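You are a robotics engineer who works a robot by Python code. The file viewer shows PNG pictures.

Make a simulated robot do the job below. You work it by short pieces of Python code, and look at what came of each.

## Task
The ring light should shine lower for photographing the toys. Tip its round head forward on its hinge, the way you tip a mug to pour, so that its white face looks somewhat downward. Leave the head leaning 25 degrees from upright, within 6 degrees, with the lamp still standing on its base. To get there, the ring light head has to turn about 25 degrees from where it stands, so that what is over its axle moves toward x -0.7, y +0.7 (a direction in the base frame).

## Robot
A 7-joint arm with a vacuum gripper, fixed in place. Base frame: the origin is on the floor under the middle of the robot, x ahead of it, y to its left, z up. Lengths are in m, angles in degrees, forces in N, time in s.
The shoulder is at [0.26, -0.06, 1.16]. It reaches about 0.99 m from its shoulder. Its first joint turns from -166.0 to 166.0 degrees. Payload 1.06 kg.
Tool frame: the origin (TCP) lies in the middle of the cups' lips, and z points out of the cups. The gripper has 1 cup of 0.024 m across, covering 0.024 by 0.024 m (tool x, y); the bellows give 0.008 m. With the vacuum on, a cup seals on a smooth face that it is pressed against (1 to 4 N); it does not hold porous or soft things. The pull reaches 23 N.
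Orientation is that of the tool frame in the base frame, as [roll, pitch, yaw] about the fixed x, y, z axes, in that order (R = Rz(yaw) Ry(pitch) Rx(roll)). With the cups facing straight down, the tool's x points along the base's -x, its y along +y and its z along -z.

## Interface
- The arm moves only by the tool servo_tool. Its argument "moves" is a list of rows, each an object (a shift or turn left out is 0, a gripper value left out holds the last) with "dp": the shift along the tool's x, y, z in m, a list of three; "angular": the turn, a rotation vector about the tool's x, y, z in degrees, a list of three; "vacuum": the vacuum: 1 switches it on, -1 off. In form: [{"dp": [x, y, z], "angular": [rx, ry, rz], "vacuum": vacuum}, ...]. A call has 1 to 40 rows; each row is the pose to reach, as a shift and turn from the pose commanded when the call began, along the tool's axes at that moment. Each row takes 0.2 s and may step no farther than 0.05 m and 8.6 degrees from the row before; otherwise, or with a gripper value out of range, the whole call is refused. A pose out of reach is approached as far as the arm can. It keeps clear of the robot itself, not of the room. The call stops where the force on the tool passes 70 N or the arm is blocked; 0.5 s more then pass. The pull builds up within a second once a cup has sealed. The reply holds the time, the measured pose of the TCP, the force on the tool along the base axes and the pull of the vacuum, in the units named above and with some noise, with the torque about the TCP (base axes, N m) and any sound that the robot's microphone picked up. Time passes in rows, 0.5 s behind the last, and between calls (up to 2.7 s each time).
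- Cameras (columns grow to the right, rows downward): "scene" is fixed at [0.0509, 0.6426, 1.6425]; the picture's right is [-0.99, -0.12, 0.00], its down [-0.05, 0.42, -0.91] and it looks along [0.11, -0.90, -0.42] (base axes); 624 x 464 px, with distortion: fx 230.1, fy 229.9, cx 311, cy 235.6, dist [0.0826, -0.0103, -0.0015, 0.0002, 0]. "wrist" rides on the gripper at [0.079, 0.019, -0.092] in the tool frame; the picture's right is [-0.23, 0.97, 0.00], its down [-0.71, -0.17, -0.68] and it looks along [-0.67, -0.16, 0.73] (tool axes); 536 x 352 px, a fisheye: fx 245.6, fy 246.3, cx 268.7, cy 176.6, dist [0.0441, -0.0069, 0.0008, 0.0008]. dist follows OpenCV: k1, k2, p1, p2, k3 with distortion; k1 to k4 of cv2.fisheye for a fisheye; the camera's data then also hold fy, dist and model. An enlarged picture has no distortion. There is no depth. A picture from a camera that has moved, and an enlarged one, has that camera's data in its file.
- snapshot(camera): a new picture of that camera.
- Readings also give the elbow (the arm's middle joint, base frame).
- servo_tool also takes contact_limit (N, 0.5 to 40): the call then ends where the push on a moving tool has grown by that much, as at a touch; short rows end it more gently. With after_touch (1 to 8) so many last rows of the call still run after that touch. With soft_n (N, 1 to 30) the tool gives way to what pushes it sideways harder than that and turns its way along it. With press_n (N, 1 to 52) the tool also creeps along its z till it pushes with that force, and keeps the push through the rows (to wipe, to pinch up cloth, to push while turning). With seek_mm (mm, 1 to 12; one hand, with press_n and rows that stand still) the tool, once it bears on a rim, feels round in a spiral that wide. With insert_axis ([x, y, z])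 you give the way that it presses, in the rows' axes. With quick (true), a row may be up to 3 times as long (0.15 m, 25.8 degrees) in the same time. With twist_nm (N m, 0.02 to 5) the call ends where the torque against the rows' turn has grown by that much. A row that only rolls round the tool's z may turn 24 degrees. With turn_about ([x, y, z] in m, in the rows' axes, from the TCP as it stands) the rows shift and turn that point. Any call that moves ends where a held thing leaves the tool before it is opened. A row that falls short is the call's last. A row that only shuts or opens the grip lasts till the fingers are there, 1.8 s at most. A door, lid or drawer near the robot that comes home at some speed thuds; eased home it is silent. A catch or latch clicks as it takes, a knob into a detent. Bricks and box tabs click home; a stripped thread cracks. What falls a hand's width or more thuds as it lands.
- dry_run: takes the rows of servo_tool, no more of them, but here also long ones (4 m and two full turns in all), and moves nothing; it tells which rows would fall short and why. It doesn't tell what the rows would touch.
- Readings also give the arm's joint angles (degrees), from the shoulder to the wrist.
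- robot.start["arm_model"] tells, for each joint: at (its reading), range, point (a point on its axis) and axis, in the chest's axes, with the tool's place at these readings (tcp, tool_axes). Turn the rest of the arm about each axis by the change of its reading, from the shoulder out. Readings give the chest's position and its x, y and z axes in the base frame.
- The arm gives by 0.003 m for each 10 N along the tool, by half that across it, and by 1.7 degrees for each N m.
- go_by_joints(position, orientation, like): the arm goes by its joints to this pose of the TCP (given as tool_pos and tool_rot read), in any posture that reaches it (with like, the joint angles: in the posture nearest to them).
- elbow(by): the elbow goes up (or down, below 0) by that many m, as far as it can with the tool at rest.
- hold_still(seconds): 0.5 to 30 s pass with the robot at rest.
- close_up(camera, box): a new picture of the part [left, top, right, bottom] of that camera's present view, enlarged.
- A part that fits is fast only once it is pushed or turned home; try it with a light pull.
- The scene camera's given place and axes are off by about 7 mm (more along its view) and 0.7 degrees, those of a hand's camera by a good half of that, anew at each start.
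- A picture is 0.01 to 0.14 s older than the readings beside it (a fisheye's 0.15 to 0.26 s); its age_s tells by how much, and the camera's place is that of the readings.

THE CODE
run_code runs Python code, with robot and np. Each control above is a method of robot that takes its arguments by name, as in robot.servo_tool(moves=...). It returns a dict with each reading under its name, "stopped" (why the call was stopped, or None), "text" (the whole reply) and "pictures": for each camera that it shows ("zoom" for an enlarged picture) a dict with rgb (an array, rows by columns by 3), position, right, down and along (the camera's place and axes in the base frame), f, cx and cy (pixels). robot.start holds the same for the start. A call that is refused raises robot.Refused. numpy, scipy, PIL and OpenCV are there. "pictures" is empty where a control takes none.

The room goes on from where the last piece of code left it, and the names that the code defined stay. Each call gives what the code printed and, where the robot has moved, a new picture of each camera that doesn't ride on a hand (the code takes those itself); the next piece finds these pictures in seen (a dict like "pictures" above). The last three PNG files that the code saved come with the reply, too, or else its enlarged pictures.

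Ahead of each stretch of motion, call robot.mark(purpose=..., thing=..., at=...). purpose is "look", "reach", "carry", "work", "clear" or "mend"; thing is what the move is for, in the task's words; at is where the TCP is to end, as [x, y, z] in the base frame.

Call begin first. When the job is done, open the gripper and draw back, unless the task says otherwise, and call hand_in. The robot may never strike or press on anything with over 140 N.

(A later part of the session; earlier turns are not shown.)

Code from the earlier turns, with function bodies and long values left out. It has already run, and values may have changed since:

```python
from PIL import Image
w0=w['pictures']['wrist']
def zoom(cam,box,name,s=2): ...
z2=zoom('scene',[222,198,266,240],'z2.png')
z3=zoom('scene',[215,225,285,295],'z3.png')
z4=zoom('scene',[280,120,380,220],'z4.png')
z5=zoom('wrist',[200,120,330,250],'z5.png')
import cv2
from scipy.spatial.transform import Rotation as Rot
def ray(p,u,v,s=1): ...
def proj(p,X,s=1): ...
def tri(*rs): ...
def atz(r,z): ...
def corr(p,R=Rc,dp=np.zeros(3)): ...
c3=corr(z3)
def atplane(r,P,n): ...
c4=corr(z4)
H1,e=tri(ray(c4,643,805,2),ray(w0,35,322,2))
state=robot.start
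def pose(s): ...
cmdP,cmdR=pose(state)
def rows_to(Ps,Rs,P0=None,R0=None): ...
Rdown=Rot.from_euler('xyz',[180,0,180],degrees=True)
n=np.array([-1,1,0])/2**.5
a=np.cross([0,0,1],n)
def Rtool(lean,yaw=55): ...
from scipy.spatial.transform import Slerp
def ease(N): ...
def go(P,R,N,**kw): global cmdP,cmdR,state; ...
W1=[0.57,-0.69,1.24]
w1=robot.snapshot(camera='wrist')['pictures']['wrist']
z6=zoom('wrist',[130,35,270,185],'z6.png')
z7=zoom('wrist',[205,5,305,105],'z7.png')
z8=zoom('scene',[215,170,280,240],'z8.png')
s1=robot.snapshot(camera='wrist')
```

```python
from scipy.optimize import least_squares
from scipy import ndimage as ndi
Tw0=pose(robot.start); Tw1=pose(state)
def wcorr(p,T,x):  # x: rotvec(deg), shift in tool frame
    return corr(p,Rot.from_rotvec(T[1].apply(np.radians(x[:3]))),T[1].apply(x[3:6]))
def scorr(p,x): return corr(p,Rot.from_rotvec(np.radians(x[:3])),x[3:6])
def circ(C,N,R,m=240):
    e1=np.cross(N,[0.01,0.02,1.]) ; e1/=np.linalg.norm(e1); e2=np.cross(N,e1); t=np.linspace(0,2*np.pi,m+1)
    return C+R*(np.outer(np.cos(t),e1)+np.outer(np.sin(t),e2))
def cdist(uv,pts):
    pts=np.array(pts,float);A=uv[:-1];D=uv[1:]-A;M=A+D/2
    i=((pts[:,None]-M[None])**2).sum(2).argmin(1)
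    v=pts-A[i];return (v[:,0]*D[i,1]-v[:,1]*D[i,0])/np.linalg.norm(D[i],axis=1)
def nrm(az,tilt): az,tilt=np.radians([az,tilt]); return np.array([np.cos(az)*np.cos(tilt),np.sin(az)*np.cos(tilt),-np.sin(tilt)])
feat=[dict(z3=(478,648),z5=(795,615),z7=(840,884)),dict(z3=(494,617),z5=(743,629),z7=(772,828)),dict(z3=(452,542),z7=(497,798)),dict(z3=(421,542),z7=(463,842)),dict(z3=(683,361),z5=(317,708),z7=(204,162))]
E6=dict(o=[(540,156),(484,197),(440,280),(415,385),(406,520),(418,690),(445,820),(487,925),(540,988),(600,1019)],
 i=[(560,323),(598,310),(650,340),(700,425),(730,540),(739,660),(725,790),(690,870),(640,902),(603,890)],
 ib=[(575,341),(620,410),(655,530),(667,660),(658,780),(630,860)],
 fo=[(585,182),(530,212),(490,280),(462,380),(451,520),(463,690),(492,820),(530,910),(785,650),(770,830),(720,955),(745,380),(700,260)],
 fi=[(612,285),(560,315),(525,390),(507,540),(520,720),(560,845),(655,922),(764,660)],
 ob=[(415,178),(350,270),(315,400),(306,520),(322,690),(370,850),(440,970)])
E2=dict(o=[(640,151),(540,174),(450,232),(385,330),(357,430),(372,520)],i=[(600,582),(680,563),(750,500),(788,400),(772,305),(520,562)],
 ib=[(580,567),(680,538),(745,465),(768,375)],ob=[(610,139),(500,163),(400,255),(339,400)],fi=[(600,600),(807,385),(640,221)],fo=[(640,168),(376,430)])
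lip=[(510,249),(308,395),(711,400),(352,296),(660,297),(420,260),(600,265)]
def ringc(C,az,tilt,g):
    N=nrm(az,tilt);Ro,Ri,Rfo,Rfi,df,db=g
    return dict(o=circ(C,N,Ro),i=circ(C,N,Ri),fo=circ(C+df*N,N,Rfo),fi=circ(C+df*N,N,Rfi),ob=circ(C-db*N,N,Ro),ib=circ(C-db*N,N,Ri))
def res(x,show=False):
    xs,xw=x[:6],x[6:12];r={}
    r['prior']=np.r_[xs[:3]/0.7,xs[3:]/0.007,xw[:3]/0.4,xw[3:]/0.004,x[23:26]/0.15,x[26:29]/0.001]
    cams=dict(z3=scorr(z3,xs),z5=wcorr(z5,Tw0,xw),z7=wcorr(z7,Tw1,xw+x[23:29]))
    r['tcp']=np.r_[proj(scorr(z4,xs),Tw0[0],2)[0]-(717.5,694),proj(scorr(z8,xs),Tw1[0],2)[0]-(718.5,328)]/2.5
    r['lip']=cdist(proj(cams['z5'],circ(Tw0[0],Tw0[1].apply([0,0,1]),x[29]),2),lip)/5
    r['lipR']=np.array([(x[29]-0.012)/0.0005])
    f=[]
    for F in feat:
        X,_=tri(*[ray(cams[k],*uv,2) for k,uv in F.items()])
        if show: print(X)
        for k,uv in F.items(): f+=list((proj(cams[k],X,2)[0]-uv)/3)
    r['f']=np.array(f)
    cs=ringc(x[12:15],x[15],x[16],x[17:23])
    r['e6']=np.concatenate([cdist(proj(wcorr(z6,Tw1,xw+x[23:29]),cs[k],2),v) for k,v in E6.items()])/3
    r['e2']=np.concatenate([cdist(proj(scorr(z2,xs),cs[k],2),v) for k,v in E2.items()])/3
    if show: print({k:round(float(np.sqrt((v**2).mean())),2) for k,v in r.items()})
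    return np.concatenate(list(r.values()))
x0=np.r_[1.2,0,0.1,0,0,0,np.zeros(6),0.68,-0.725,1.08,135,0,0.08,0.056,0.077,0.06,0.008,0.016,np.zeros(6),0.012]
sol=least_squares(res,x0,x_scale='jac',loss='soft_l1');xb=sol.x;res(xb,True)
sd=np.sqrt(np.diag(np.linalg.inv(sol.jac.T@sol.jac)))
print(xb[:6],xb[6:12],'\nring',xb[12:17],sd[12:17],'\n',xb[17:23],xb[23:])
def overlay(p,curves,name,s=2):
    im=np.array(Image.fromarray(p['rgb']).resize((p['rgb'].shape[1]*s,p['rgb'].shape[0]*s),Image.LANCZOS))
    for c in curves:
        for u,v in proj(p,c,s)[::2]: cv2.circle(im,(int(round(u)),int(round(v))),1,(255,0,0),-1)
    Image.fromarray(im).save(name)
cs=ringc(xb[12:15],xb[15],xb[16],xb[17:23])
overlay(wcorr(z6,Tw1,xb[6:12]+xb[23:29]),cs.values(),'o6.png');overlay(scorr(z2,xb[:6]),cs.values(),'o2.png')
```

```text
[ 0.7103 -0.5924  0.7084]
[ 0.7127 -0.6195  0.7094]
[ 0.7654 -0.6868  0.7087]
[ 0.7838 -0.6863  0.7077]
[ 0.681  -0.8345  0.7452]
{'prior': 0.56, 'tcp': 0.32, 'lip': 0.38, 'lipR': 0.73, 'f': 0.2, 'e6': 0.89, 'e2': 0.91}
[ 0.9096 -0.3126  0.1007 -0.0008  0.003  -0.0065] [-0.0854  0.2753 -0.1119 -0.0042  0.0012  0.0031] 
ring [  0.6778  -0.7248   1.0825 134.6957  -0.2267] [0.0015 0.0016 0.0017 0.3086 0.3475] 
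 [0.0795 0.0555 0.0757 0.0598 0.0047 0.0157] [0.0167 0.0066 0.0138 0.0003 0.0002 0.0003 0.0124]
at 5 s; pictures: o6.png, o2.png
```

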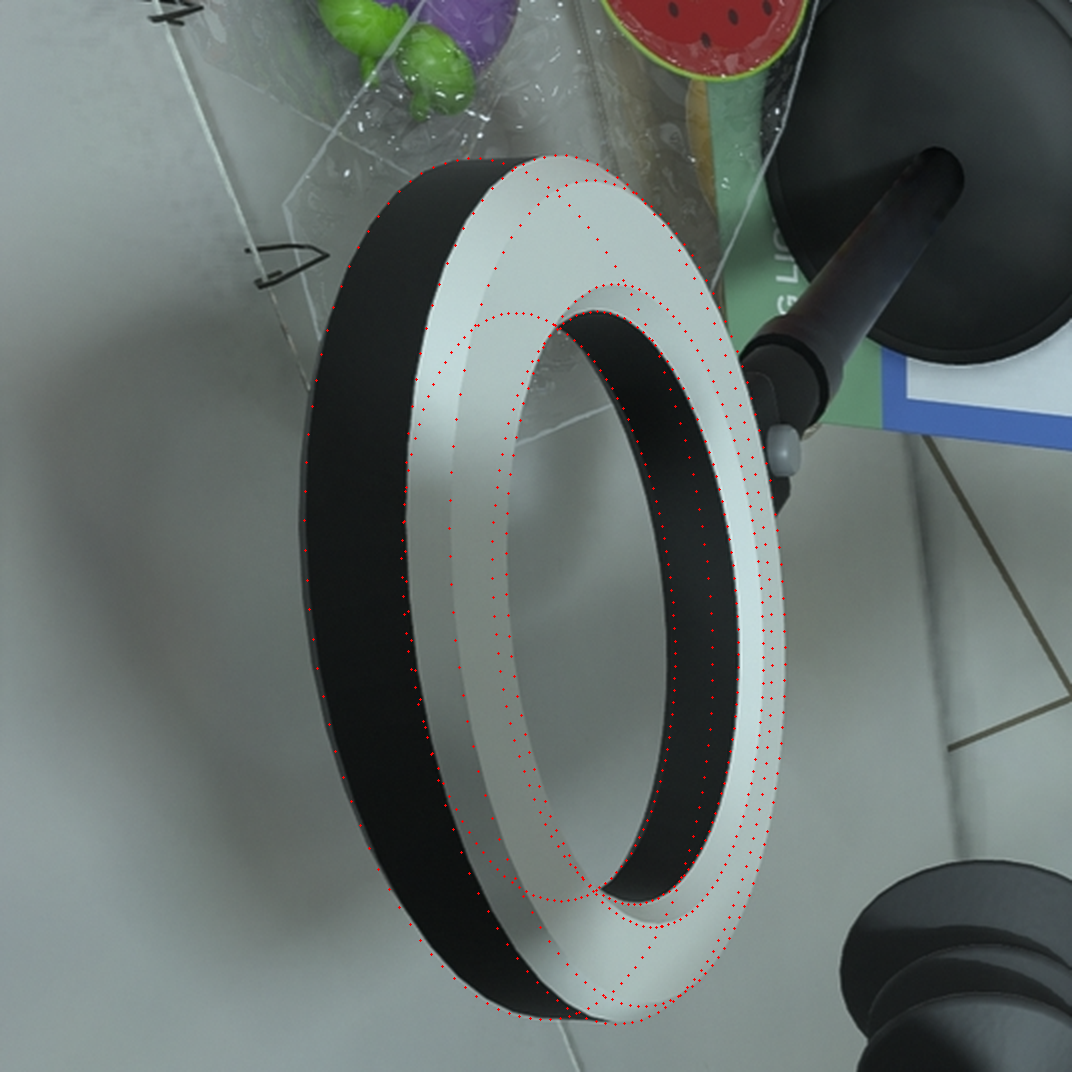

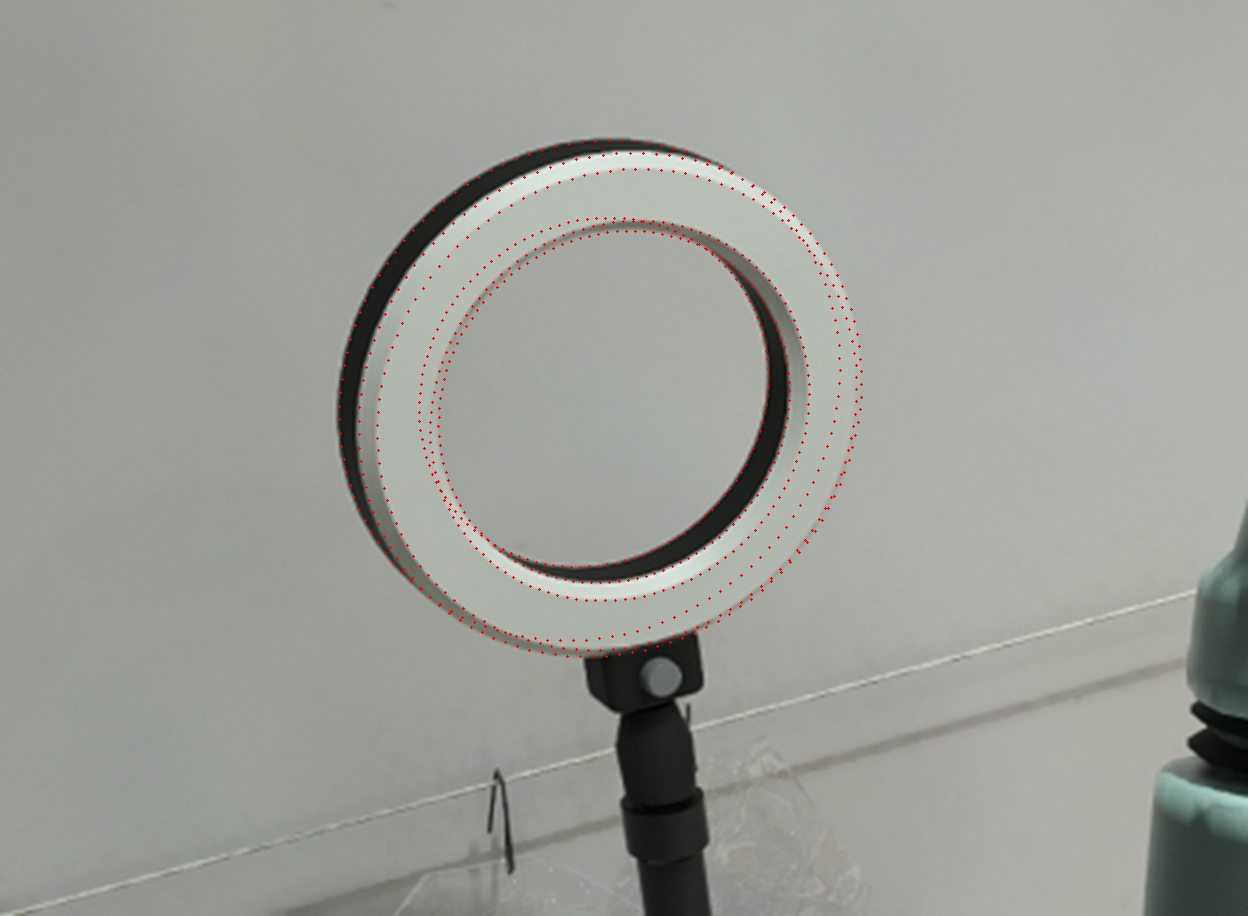

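```python
xs=xb[:6]; xw=xb[6:12]; G=xb[17:23]; C0=xb[12:15]
base7=[(545,147),(700,210),(790,340),(812,470),(780,610),(690,715),(570,751),(450,718),(330,600),(420,180)]
base3=[(486,520),(520,563),(600,580),(690,560),(740,520),(751,492)]
def fitbase(views):
    def rb(x): return np.concatenate([cdist(proj(c,circ(np.r_[x[:2],0.712],np.array([0,0,1.]),x[2]),2),pts) for c,pts in views])
    s=least_squares(rb,[0.68,-0.725,0.075]);return s.x,np.abs(s.fun).max()
c7=wcorr(z7,Tw1,xw+xb[23:29])
print(fitbase([(c7,base7)]),fitbase([(scorr(z3,xs),base3)]))
Pm=C0-0.006*n
for uv in [(650,712),(654,745),(660,795)]: print(uv,atplane(ray(scorr(z2,xs),*uv,2),Pm,n))
top=C0+[0,0,G[0]]
Pc=top-0.016*n+[0,0,0.0031]
Pa=Pc+[0,0,0.014]; Ra=Rtool(15)
N=9;s=ease(N);ctrl=np.array([Pa[0]-0.01,Pa[1]+0.005,1.21])
Ps=[(1-k)**2*cmdP+2*k*(1-k)*ctrl+k*k*Pa for k in s]; Rs=[Rtool(8+7*min(1,k*1.4)) for k in s]
print([round(float(np.linalg.norm(P-R.apply([0,0,0.198])-[0.26,-0.06,1.16])),3) for P,R in zip(Ps,Rs)])
rows=rows_to(Ps,Rs); t=robot.dry_run(moves=rows)['text'];print(t,Pa)
if 'every row' in t:
    robot.mark(purpose="reach",thing="ring light head",at=Pa.tolist())
    state=robot.servo_tool(moves=rows);print(state['text']);cmdP,cmdR=Pa,Ra
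    Tw2=pose(state)
    z9=zoom('wrist',[170,10,400,240],'z9.png')
    z10=zoom('scene',[215,185,270,240],'z10.png')
    overlay(wcorr(z9,Tw2,xw),cs.values(),'z9.png')
```

```text
(array([ 0.685 , -0.7298,  0.0729]), np.float64(4.38966492709416)) (array([ 0.6835, -0.7277,  0.0724]), np.float64(3.248077844423014))
(650, 712) [ 0.6829 -0.7282  0.9792]
(654, 745) [ 0.6831 -0.728   0.9679]
(660, 795) [ 0.6833 -0.7277  0.9505]
[0.733, 0.742, 0.753, 0.763, 0.77, 0.775, 0.778, 0.78, 0.78]
every row is in reach [ 0.6891 -0.7361  1.179 ]
t: 7.0
tool_pos: [0.6869, -0.7362, 1.1802]
tool_rot: [-165.2, -2.6, -125.6]
force: [-0.4, -0.5, 0.0]
torque: [0.03, 0.0, 0.03]
pull: 0.0
joint angles: [59.6, 58.1, 21.7, 35.7, -17.9, 73.3, -102.1]
elbow: [0.4617, -0.3734, 1.3496]
joints allow a turn about the tool's z of: [280.0, -80.0]
chest position: [0.261, -0.0012, 1.1596]
chest axes: [[1.0, 0.0, -0.0011], [0.0, 1.0, 0.0014], [0.0011, -0.0014, 1.0]]
{'position': array([ 0.6094, -0.7709,  1.2686]), 'right': array([-0.6368,  0.727 , -0.2568]), 'down': array([0.4224, 0.6077, 0.6725]), 'along': array([ 0.645 ,  0.3198, -0.6941]), 'f': 452.9, 'cx': 223.4, 'cy': 400.4, 'age_s': 0.218} (536, 536, 3)
{'position': array([0.0509, 0.6426, 1.6425]), 'right': array([-0.9922, -0.1246,  0.    ]), 'down': array([-0.0526,  0.4188, -0.9066]), 'along': array([ 0.1129, -0.8995, -0.422 ]), 'f': 1931.6, 'cx': 880.6, 'cy': 421.7, 'age_s': 0.095} (458, 624, 3)
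at 7 s; pictures: scene, z10.png, z9.png
```

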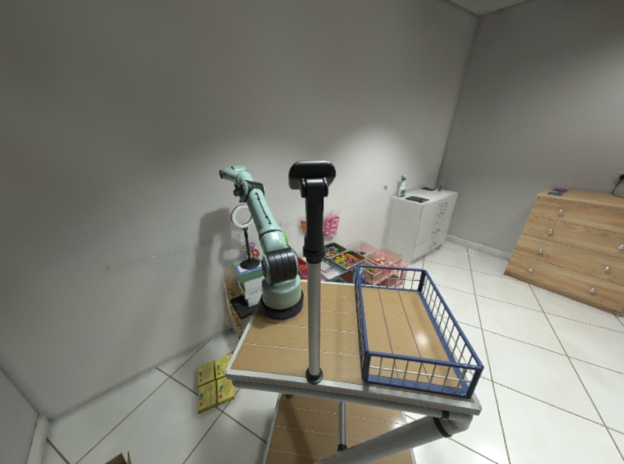

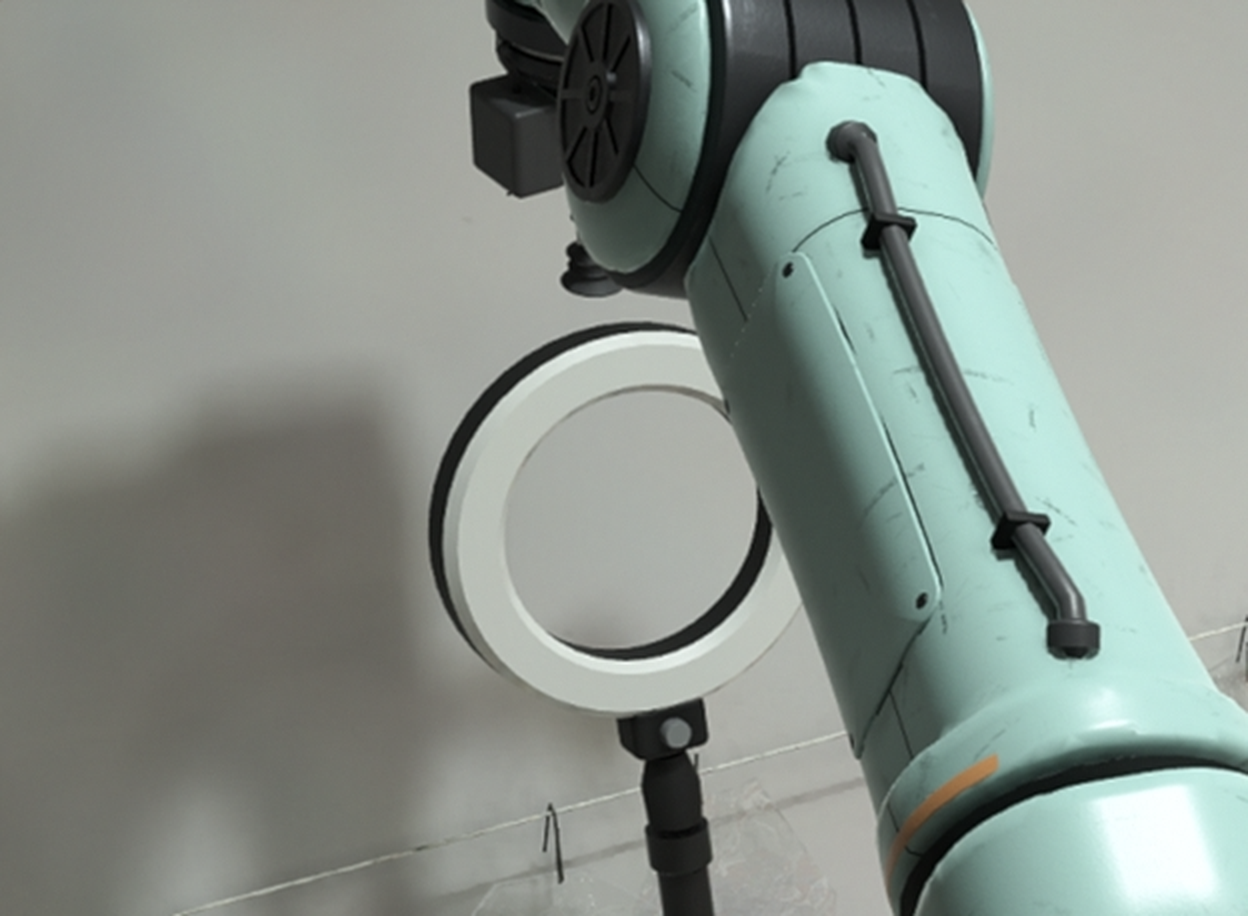

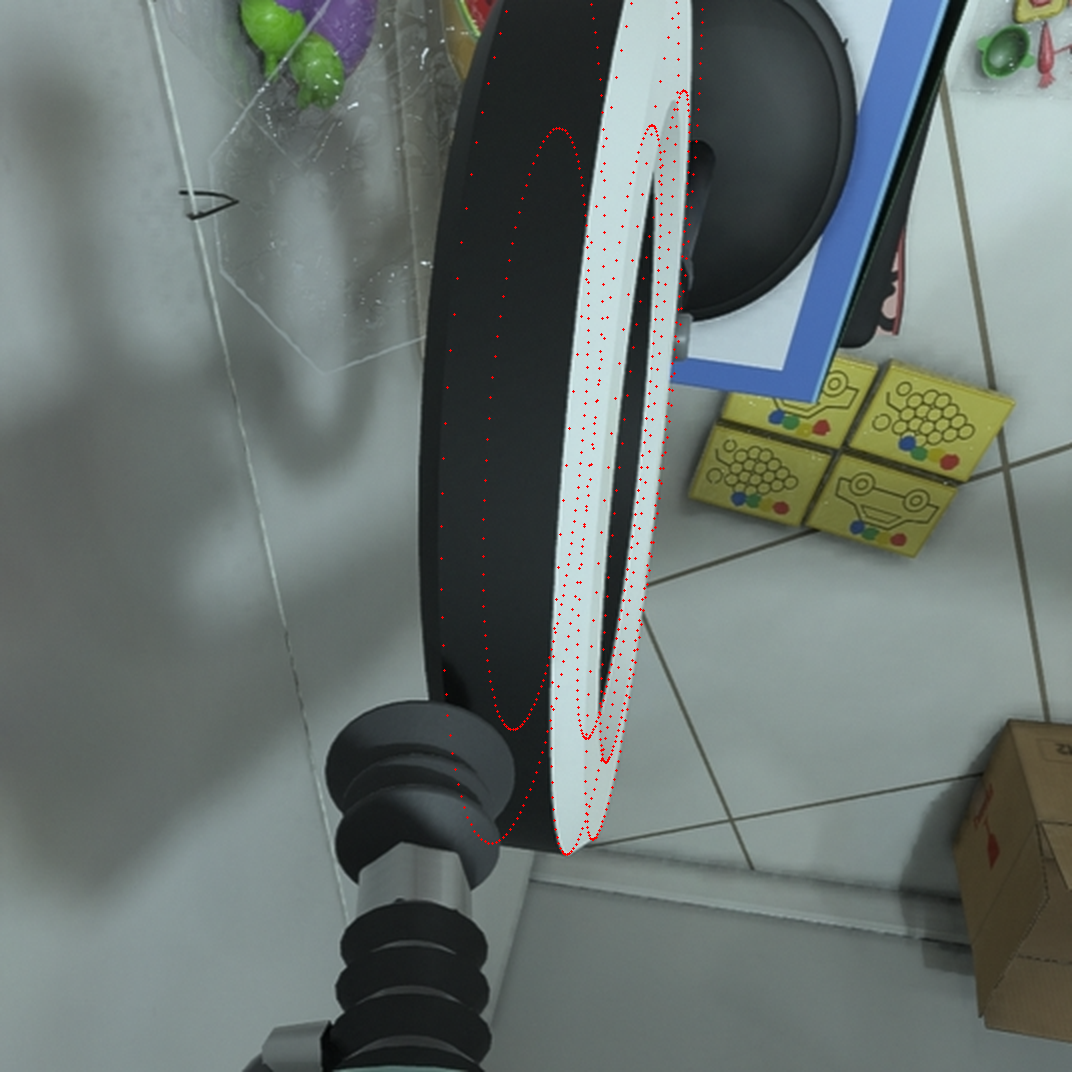

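```python
Pt=Pc+[0,0,-0.005]
robot.mark(purpose="reach",thing="ring light head",at=Pc.tolist())
dz=[0.004,0.008,0.011,0.013,0.0145,0.016,0.0175,0.019,0.020]
rows=rows_to([Pa-[0,0,d] for d in dz],[Ra]*len(dz))
state=robot.servo_tool(moves=rows,contact_limit=2.5);print(state['text'])
Tw3=pose(state)
z11=zoom('wrist',[170,10,400,240],'z11.png')
overlay(wcorr(z11,Tw3,xw),cs.values(),'z11.png')
z12=zoom('scene',[205,190,290,275],'z12.png')
basec=circ(np.array([0.6835,-0.7277,0.712]),np.array([0,0,1.]),0.0724)
overlay(scorr(z12,xs),[cs['o'],basec],'z12.png')
```

```text
t: 9.1
tool_pos: [0.6897, -0.7339, 1.1609]
tool_rot: [-165.2, -2.6, -125.6]
force: [1.0, 0.9, 2.6]
torque: [0.01, 0.04, 0.0]
pull: 0.0
joint angles: [59.9, 57.7, 20.9, 39.3, -17.2, 70.0, -101.7]
elbow: [0.4554, -0.3752, 1.3498]
joints allow a turn about the tool's z of: [280.0, -80.0]
chest position: [0.261, -0.0011, 1.1596]
chest axes: [[1.0, 0.0, -0.001], [0.0, 1.0, 0.0013], [0.001, -0.0013, 1.0]]
{'position': array([ 0.61  , -0.77  ,  1.2488]), 'right': array([-0.636 ,  0.7277, -0.2568]), 'down': array([0.4224, 0.6067, 0.6734]), 'along': array([ 0.6459,  0.3197, -0.6933]), 'f': 452.9, 'cx': 223.4, 'cy': 400.4, 'age_s': 0.215} (536, 536, 3)
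{'position': array([0.0509, 0.6426, 1.6425]), 'right': array([-0.9922, -0.1246,  0.    ]), 'down': array([-0.0526,  0.4188, -0.9066]), 'along': array([ 0.1129, -0.8995, -0.422 ]), 'f': 1244.1, 'cx': 650.5, 'cy': 245.5, 'age_s': 0.092} (458, 624, 3)
at 9 s; pictures: scene, z11.png, z12.png
```

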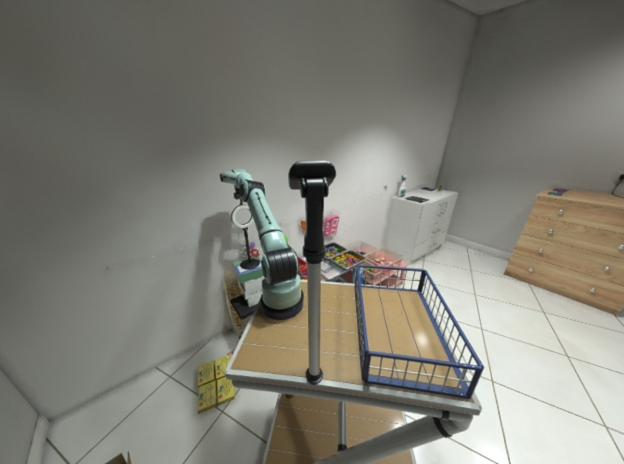

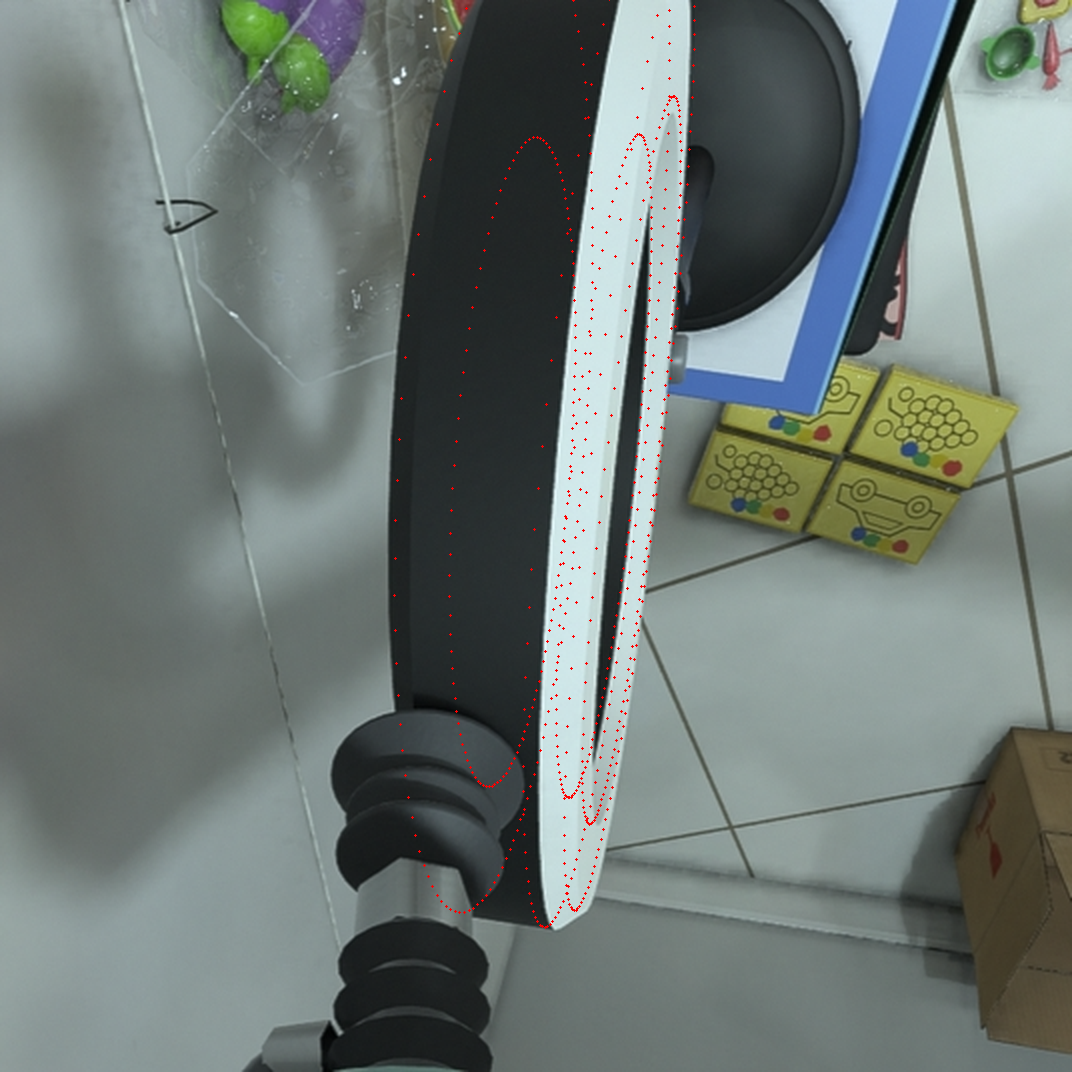

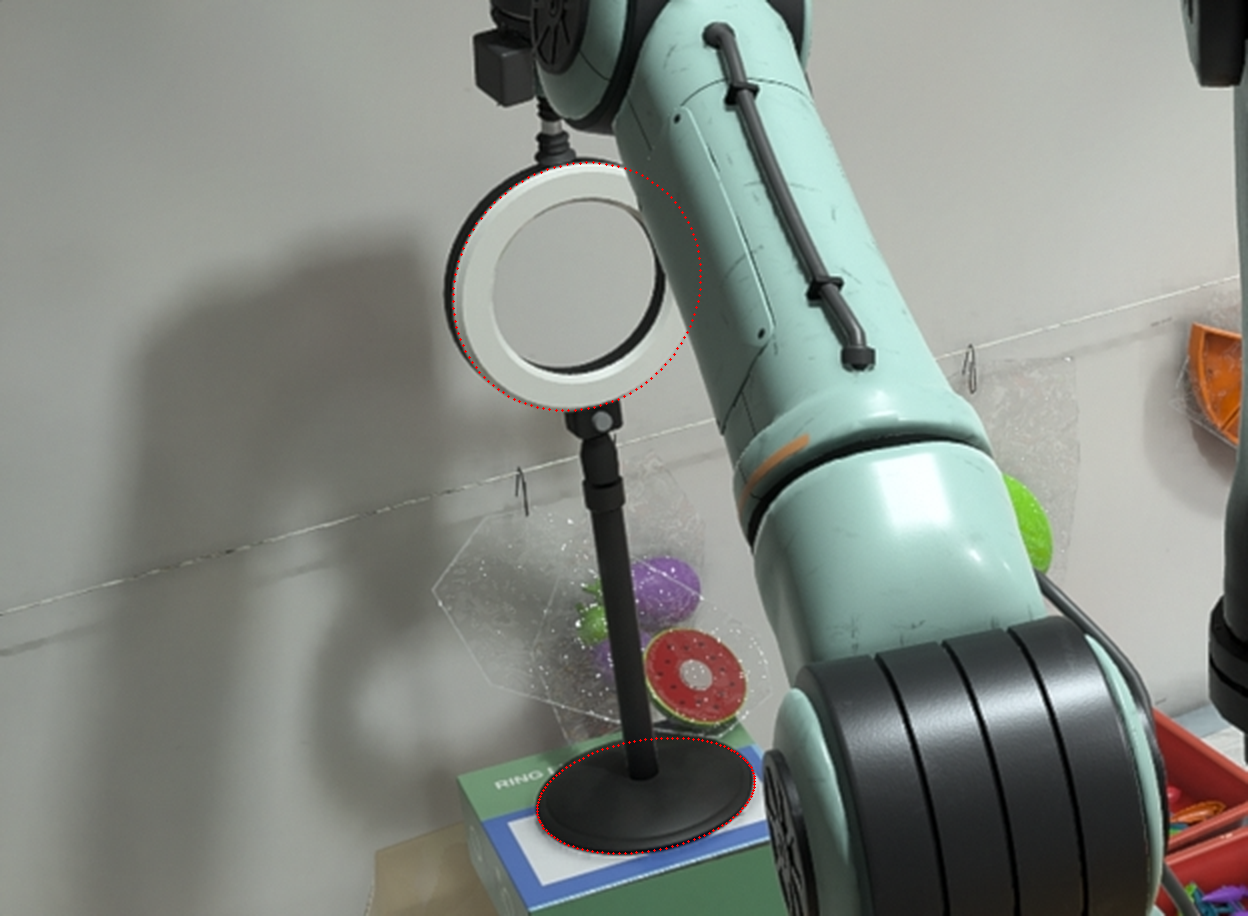

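```python
print(state['stopped'])
cmdP,cmdR=(Pa-[0,0,0.020],Ra) if not state['stopped'] else pose(state)
H=C0-0.007*n; H[2]=0.966
lipT=Ra.inv().apply(Rot.from_rotvec(a*np.radians(15)).apply(n*0.012))
K0=cmdP+cmdR.apply(lipT)
def arc(th):
    R=Rtool(15+0.55*th); K=H+Rot.from_rotvec(a*np.radians(th)).apply(K0-H)
    return K-R.apply(lipT),R
ths=10*ease(10)
Ps,Rs=zip(*[arc(t) for t in ths])
robot.mark(purpose="work",thing="ring light head",at=Ps[-1].tolist())
state=robot.servo_tool(moves=rows_to(Ps,Rs),press_n=4);print(state['text'],Ps[-1])
def model(th):
    R=Rot.from_rotvec(a*np.radians(th));return ringc(H+R.apply(C0-H),135,th,G)
Tw4=pose(state)
z13=zoom('wrist',[170,10,400,240],'z13.png')
overlay(wcorr(z13,Tw4,xw),model(10).values(),'z13.png')
z14=zoom('scene',[205,190,290,275],'z14.png')
polec=np.linspace([0.6835,-0.7277,0.712],[0.6831,-0.728,0.968],80)
overlay(scorr(z14,xs),[model(10)['o'],basec,polec],'z14.png')
```

```text
None
t: 11.5
tool_pos: [0.6662, -0.7114, 1.1546]
tool_rot: [-160.0, -3.4, -125.7]
force: [-1.5, 0.0, 3.5]
torque: [0.0, 0.06, 0.02]
pull: 0.1
joint angles: [62.8, 47.3, 17.9, 61.7, -13.1, 52.5, -101.5]
elbow: [0.4249, -0.3479, 1.4149]
joints allow a turn about the tool's z of: [300.0, -90.0]
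chest position: [0.2609, -0.0009, 1.1596]
chest axes: [[1.0, 0.0, -0.0009], [0.0, 1.0, 0.0012], [0.0009, -0.0012, 1.0]] [ 0.6656 -0.7125  1.1568]
{'position': array([ 0.581 , -0.7416,  1.2367]), 'right': array([-0.6167,  0.7076, -0.3452]), 'down': array([0.3764, 0.6501, 0.6602]), 'along': array([ 0.6915,  0.2772, -0.6671]), 'f': 452.9, 'cx': 223.4, 'cy': 400.4, 'age_s': 0.195} (536, 536, 3)
{'position': array([0.0509, 0.6426, 1.6425]), 'right': array([-0.9922, -0.1246,  0.    ]), 'down': array([-0.0526,  0.4188, -0.9066]), 'along': array([ 0.1129, -0.8995, -0.422 ]), 'f': 1244.1, 'cx': 650.5, 'cy': 245.5, 'age_s': 0.072} (458, 624, 3)
at 11 s; pictures: scene, z13.png, z14.png
```

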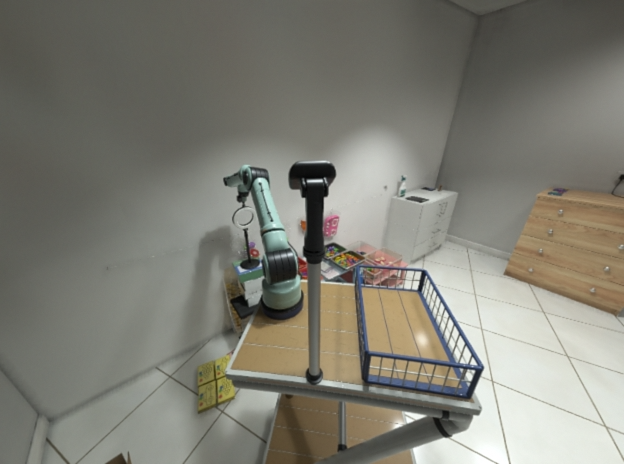

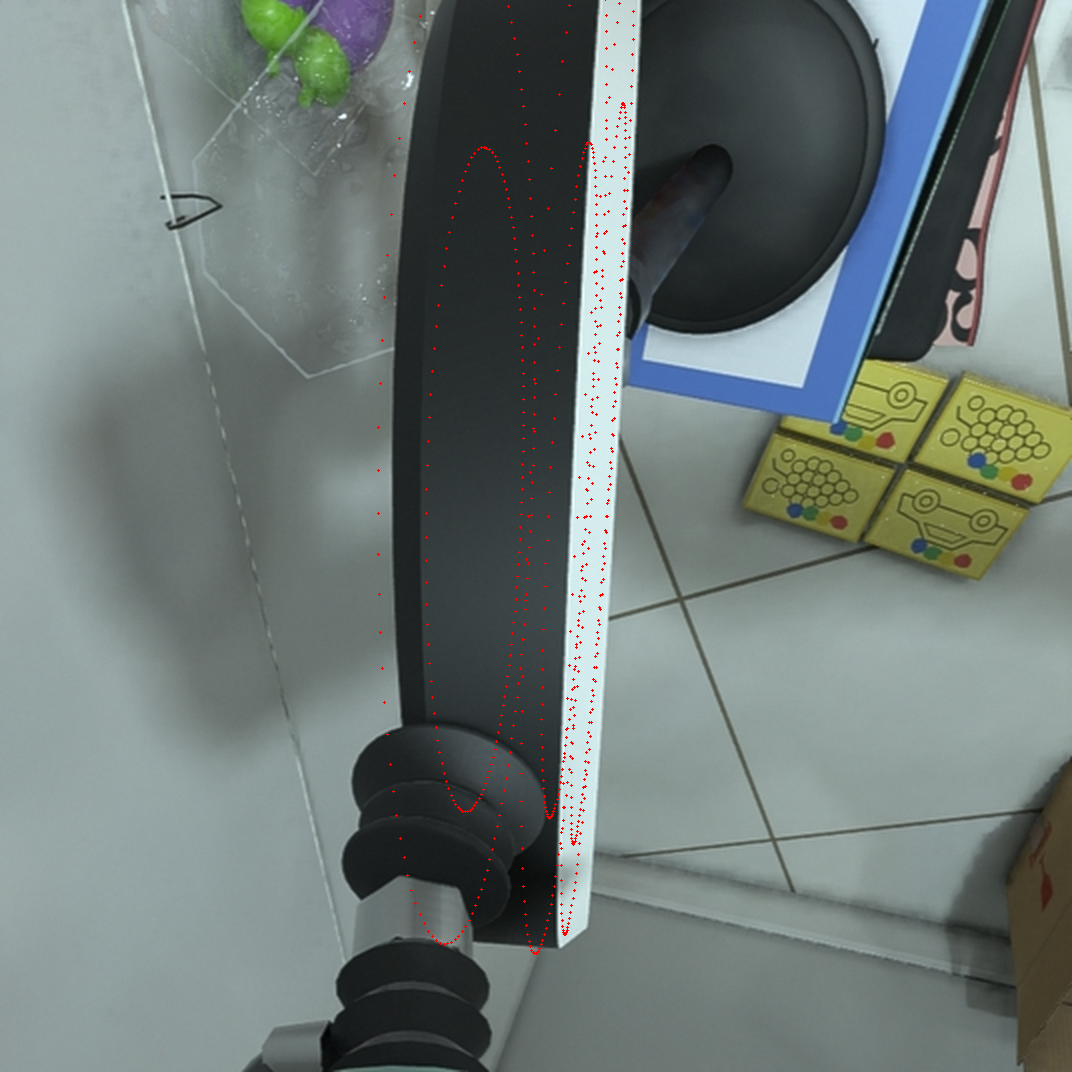

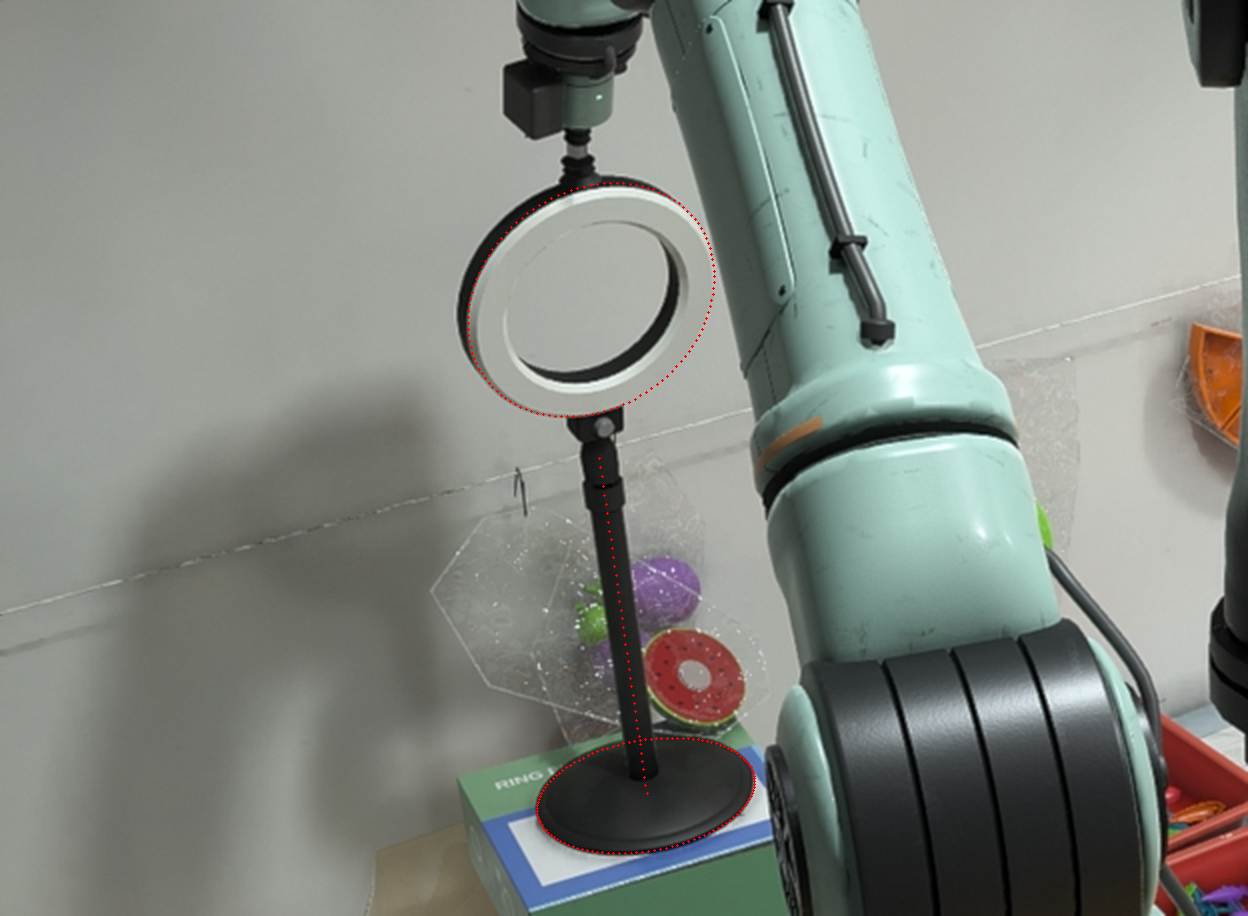

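```python
def fit_th(views,th0):
    def r(x):
        m=model(x[0]);return np.concatenate([cdist(proj(c,m[k],2),p) for c,k,p in views])
    s=least_squares(r,[th0],loss='soft_l1');return s.x[0],np.sqrt((s.fun**2).mean())
c13=wcorr(z13,Tw4,xw)
for th in (10.5,11,11.5,12):
    uv=proj(c13,model(th)['o'],2); X=model(th)['o']; up=X[:,2]>1.12
    print(th,[round(uv[up][np.abs(uv[up][:,1]-v).argmin(),0]) for v in (200,500,800)],'seen 586 568 559')
print(fit_th([(scorr(z14,xs),'o',[(610,186),(560,195),(510,229),(479,277),(469,322)]),(scorr(z14,xs),'i',[(582,383),(640,363),(670,325),(679,285)])],11))
thn=11.2
cmdP=pose(state)[0];cmdR=Rtool(20.5)
K1=cmdP+cmdR.apply(lipT)
def arc2(d):
    R=Rtool(20.5+0.55*d);K=H+Rot.from_rotvec(a*np.radians(d)).apply(K1-H);return K-R.apply(lipT),R
Ps,Rs=zip(*[arc2(t) for t in (25.2-thn)*ease(12)])
rows=rows_to(Ps,Rs);t=robot.dry_run(moves=rows)['text'];print(t)
if 'every row' in t:
    robot.mark(purpose="work",thing="ring light head",at=Ps[-1].tolist())
    state=robot.servo_tool(moves=rows,press_n=3.5);print(state['text'],Ps[-1])
    Tw5=pose(state);cmdP,cmdR=Tw5[0],Rs[-1]
    z15=zoom('wrist',[170,10,400,240],'z15.png')
    overlay(wcorr(z15,Tw5,xw),[model(25)['o'],basec],'z15.png')
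    z16=zoom('scene',[205,190,290,275],'z16.png')
    overlay(scorr(z16,xs),[model(25)['o'],basec,polec],'z16.png')
```

```text
10.5 [563, 545, 535] seen 586 568 559
11 [579, 562, 550] seen 586 568 559
11.5 [595, 578, 564] seen 586 568 559
12 [610, 595, 579] seen 586 568 559
(np.float64(10.6019325897301), np.float64(1.2404040830593894))
every row is in reach
t: 14.2
tool_pos: [0.6334, -0.679, 1.1395]
tool_rot: [-152.4, -4.8, -126.2]
force: [-1.6, 1.2, 3.7]
torque: [0.03, 0.01, 0.0]
pull: 0.1
joint angles: [64.9, 38.3, 15.8, 82.3, -9.8, 32.9, -102.8]
elbow: [0.3899, -0.3132, 1.4628]
joints allow a turn about the tool's z of: [310.0, -110.0]
chest position: [0.2608, -0.0007, 1.1597]
chest axes: [[1.0, 0.0, -0.0008], [0.0, 1.0, 0.001], [0.0008, -0.001, 1.0]] [ 0.6349 -0.6801  1.1419]
{'position': array([ 0.5427, -0.7032,  1.2173]), 'right': array([-0.5792,  0.6678, -0.4676]), 'down': array([0.3169, 0.7129, 0.6256]), 'along': array([ 0.751 ,  0.2142, -0.6246]), 'f': 452.9, 'cx': 223.4, 'cy': 400.4, 'age_s': 0.208} (536, 536, 3)
{'position': array([0.0509, 0.6426, 1.6425]), 'right': array([-0.9922, -0.1246,  0.    ]), 'down': array([-0.0526,  0.4188, -0.9066]), 'along': array([ 0.1129, -0.8995, -0.422 ]), 'f': 1244.1, 'cx': 650.5, 'cy': 245.5, 'age_s': 0.085} (458, 624, 3)
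at 14 s; pictures: scene, z15.png, z16.png
```

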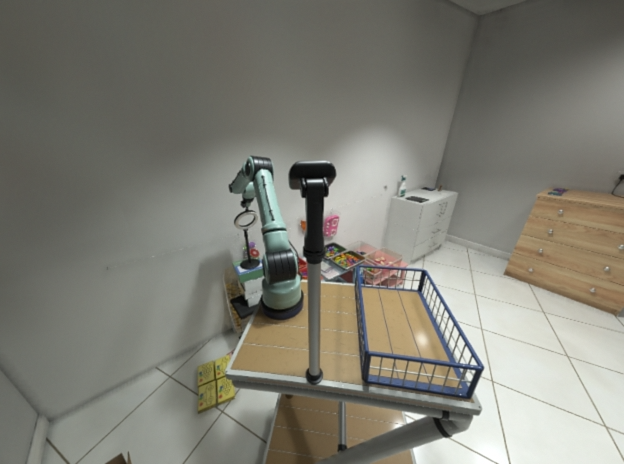

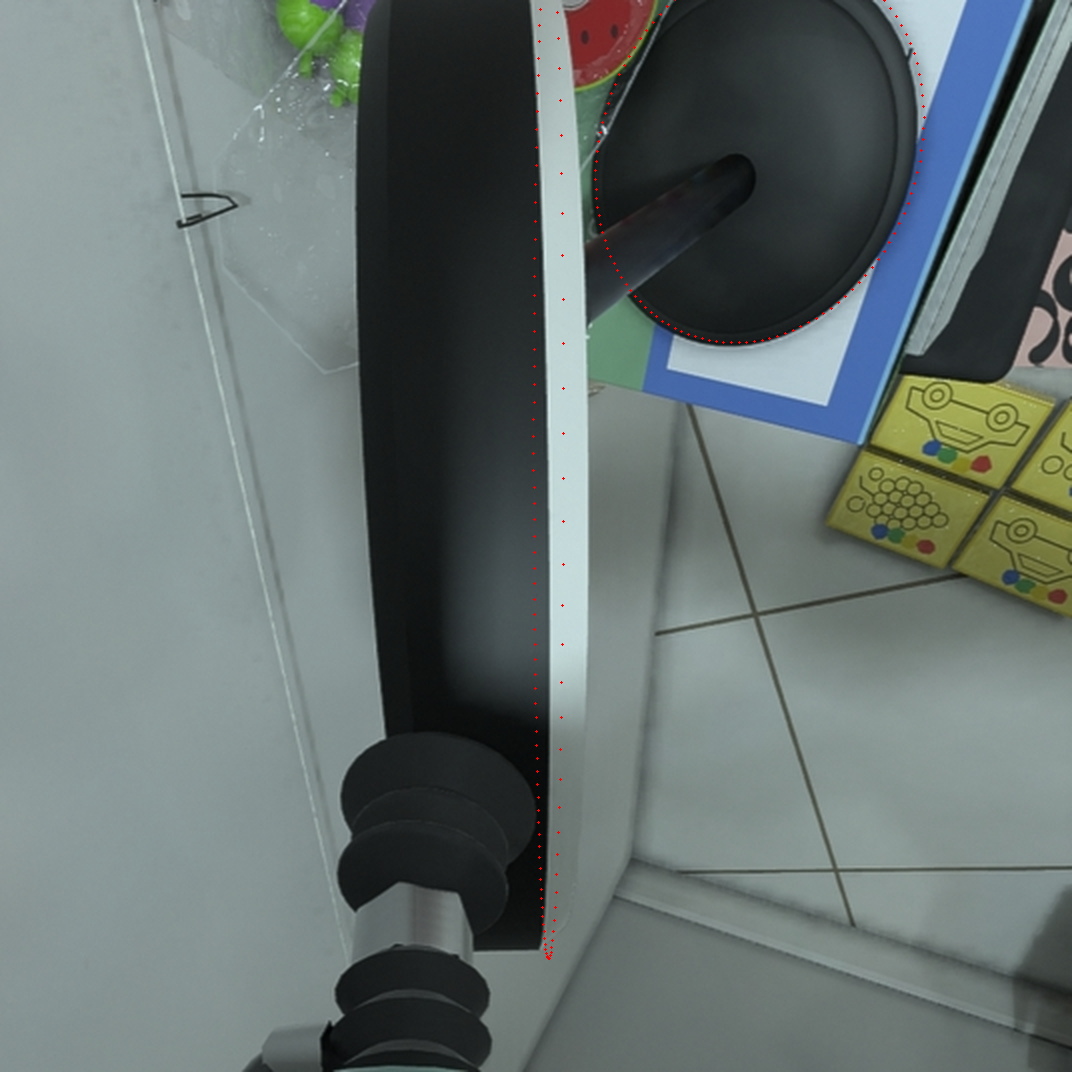

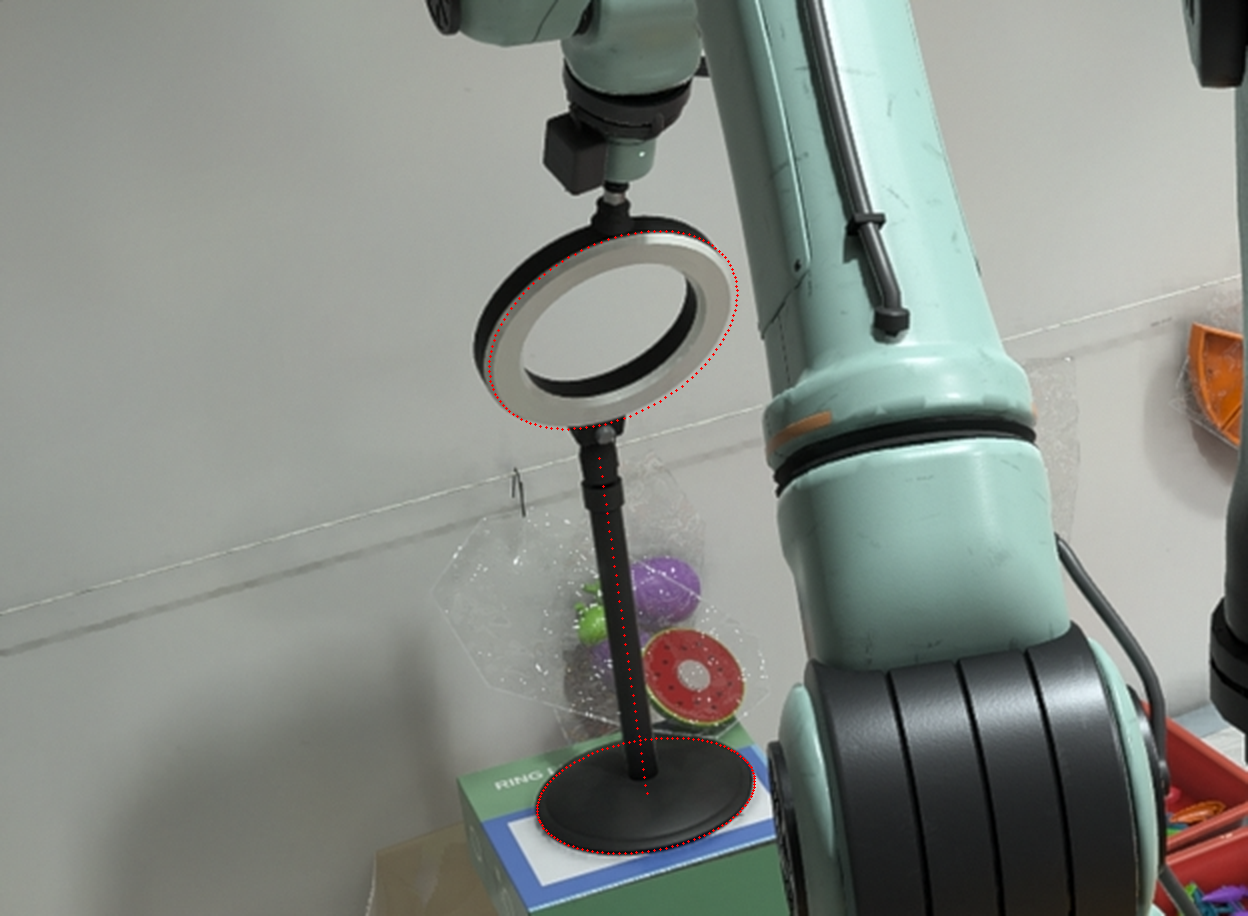

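```python
up=Rot.from_rotvec(a*np.radians(25)).apply([0,0,1.])
Pe=cmdP+0.13*up
t=robot.dry_run(moves=rows_to([Pe],[cmdR]))['text'];print(t)
if 'every row' in t:
    robot.mark(purpose="clear",thing="ring light head",at=Pe.tolist())
    go(Pe,cmdR,9)
    Tw6=pose(state)
    z17=zoom('wrist',[190,0,390,200],'z17.png')
    overlay(wcorr(z17,Tw6,xw),[model(25)['o'],basec],'z17.png')
    z18=zoom('scene',[205,170,310,285],'z18.png')
    overlay(scorr(z18,xs),[model(25)['o'],basec,polec],'z18.png')
    z19=zoom('scene',[222,198,266,240],'z19.png')
```

```text
every row is in reach
t: 16.4
tool_pos: [0.5969, -0.6424, 1.2573]
tool_rot: [-152.4, -4.7, -126.1]
force: [-0.5, -0.4, -0.3]
torque: [0.0, 0.04, 0.02]
pull: 0.2
joint angles: [68.8, 26.0, 18.8, 84.0, -6.1, 43.4, -105.4]
elbow: [0.3509, -0.2541, 1.5138]
joints allow a turn about the tool's z of: [310.0, -100.0]
chest position: [0.2609, -0.0008, 1.1596]
chest axes: [[1.0, 0.0, -0.0009], [0.0, 1.0, 0.0011], [0.0009, -0.0011, 1.0]]
{'position': array([ 0.5041, -0.6656,  1.3344]), 'right': array([-0.5811,  0.6655, -0.4684]), 'down': array([0.317 , 0.7152, 0.6229]), 'along': array([ 0.7496,  0.2135, -0.6266]), 'f': 518.0, 'cx': 203.7, 'cy': 482.2, 'age_s': 0.188} (536, 536, 3)
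{'position': array([0.0509, 0.6426, 1.6425]), 'right': array([-0.9922, -0.1246,  0.    ]), 'down': array([-0.0526,  0.4188, -0.9066]), 'along': array([ 0.1129, -0.8995, -0.422 ]), 'f': 921.3, 'cx': 522.6, 'cy': 260.9, 'age_s': 0.099} (458, 624, 3)
{'position': array([0.0509, 0.6426, 1.6425]), 'right': array([-0.9922, -0.1246,  0.    ]), 'down': array([-0.0526,  0.4188, -0.9066]), 'along': array([ 0.1129, -0.8995, -0.422 ]), 'f': 2527.1, 'cx': 1040.8, 'cy': 410.4, 'age_s': 0.099} (458, 624, 3)
at 16 s; pictures: scene, z17.png, z18.png, z19.png
```

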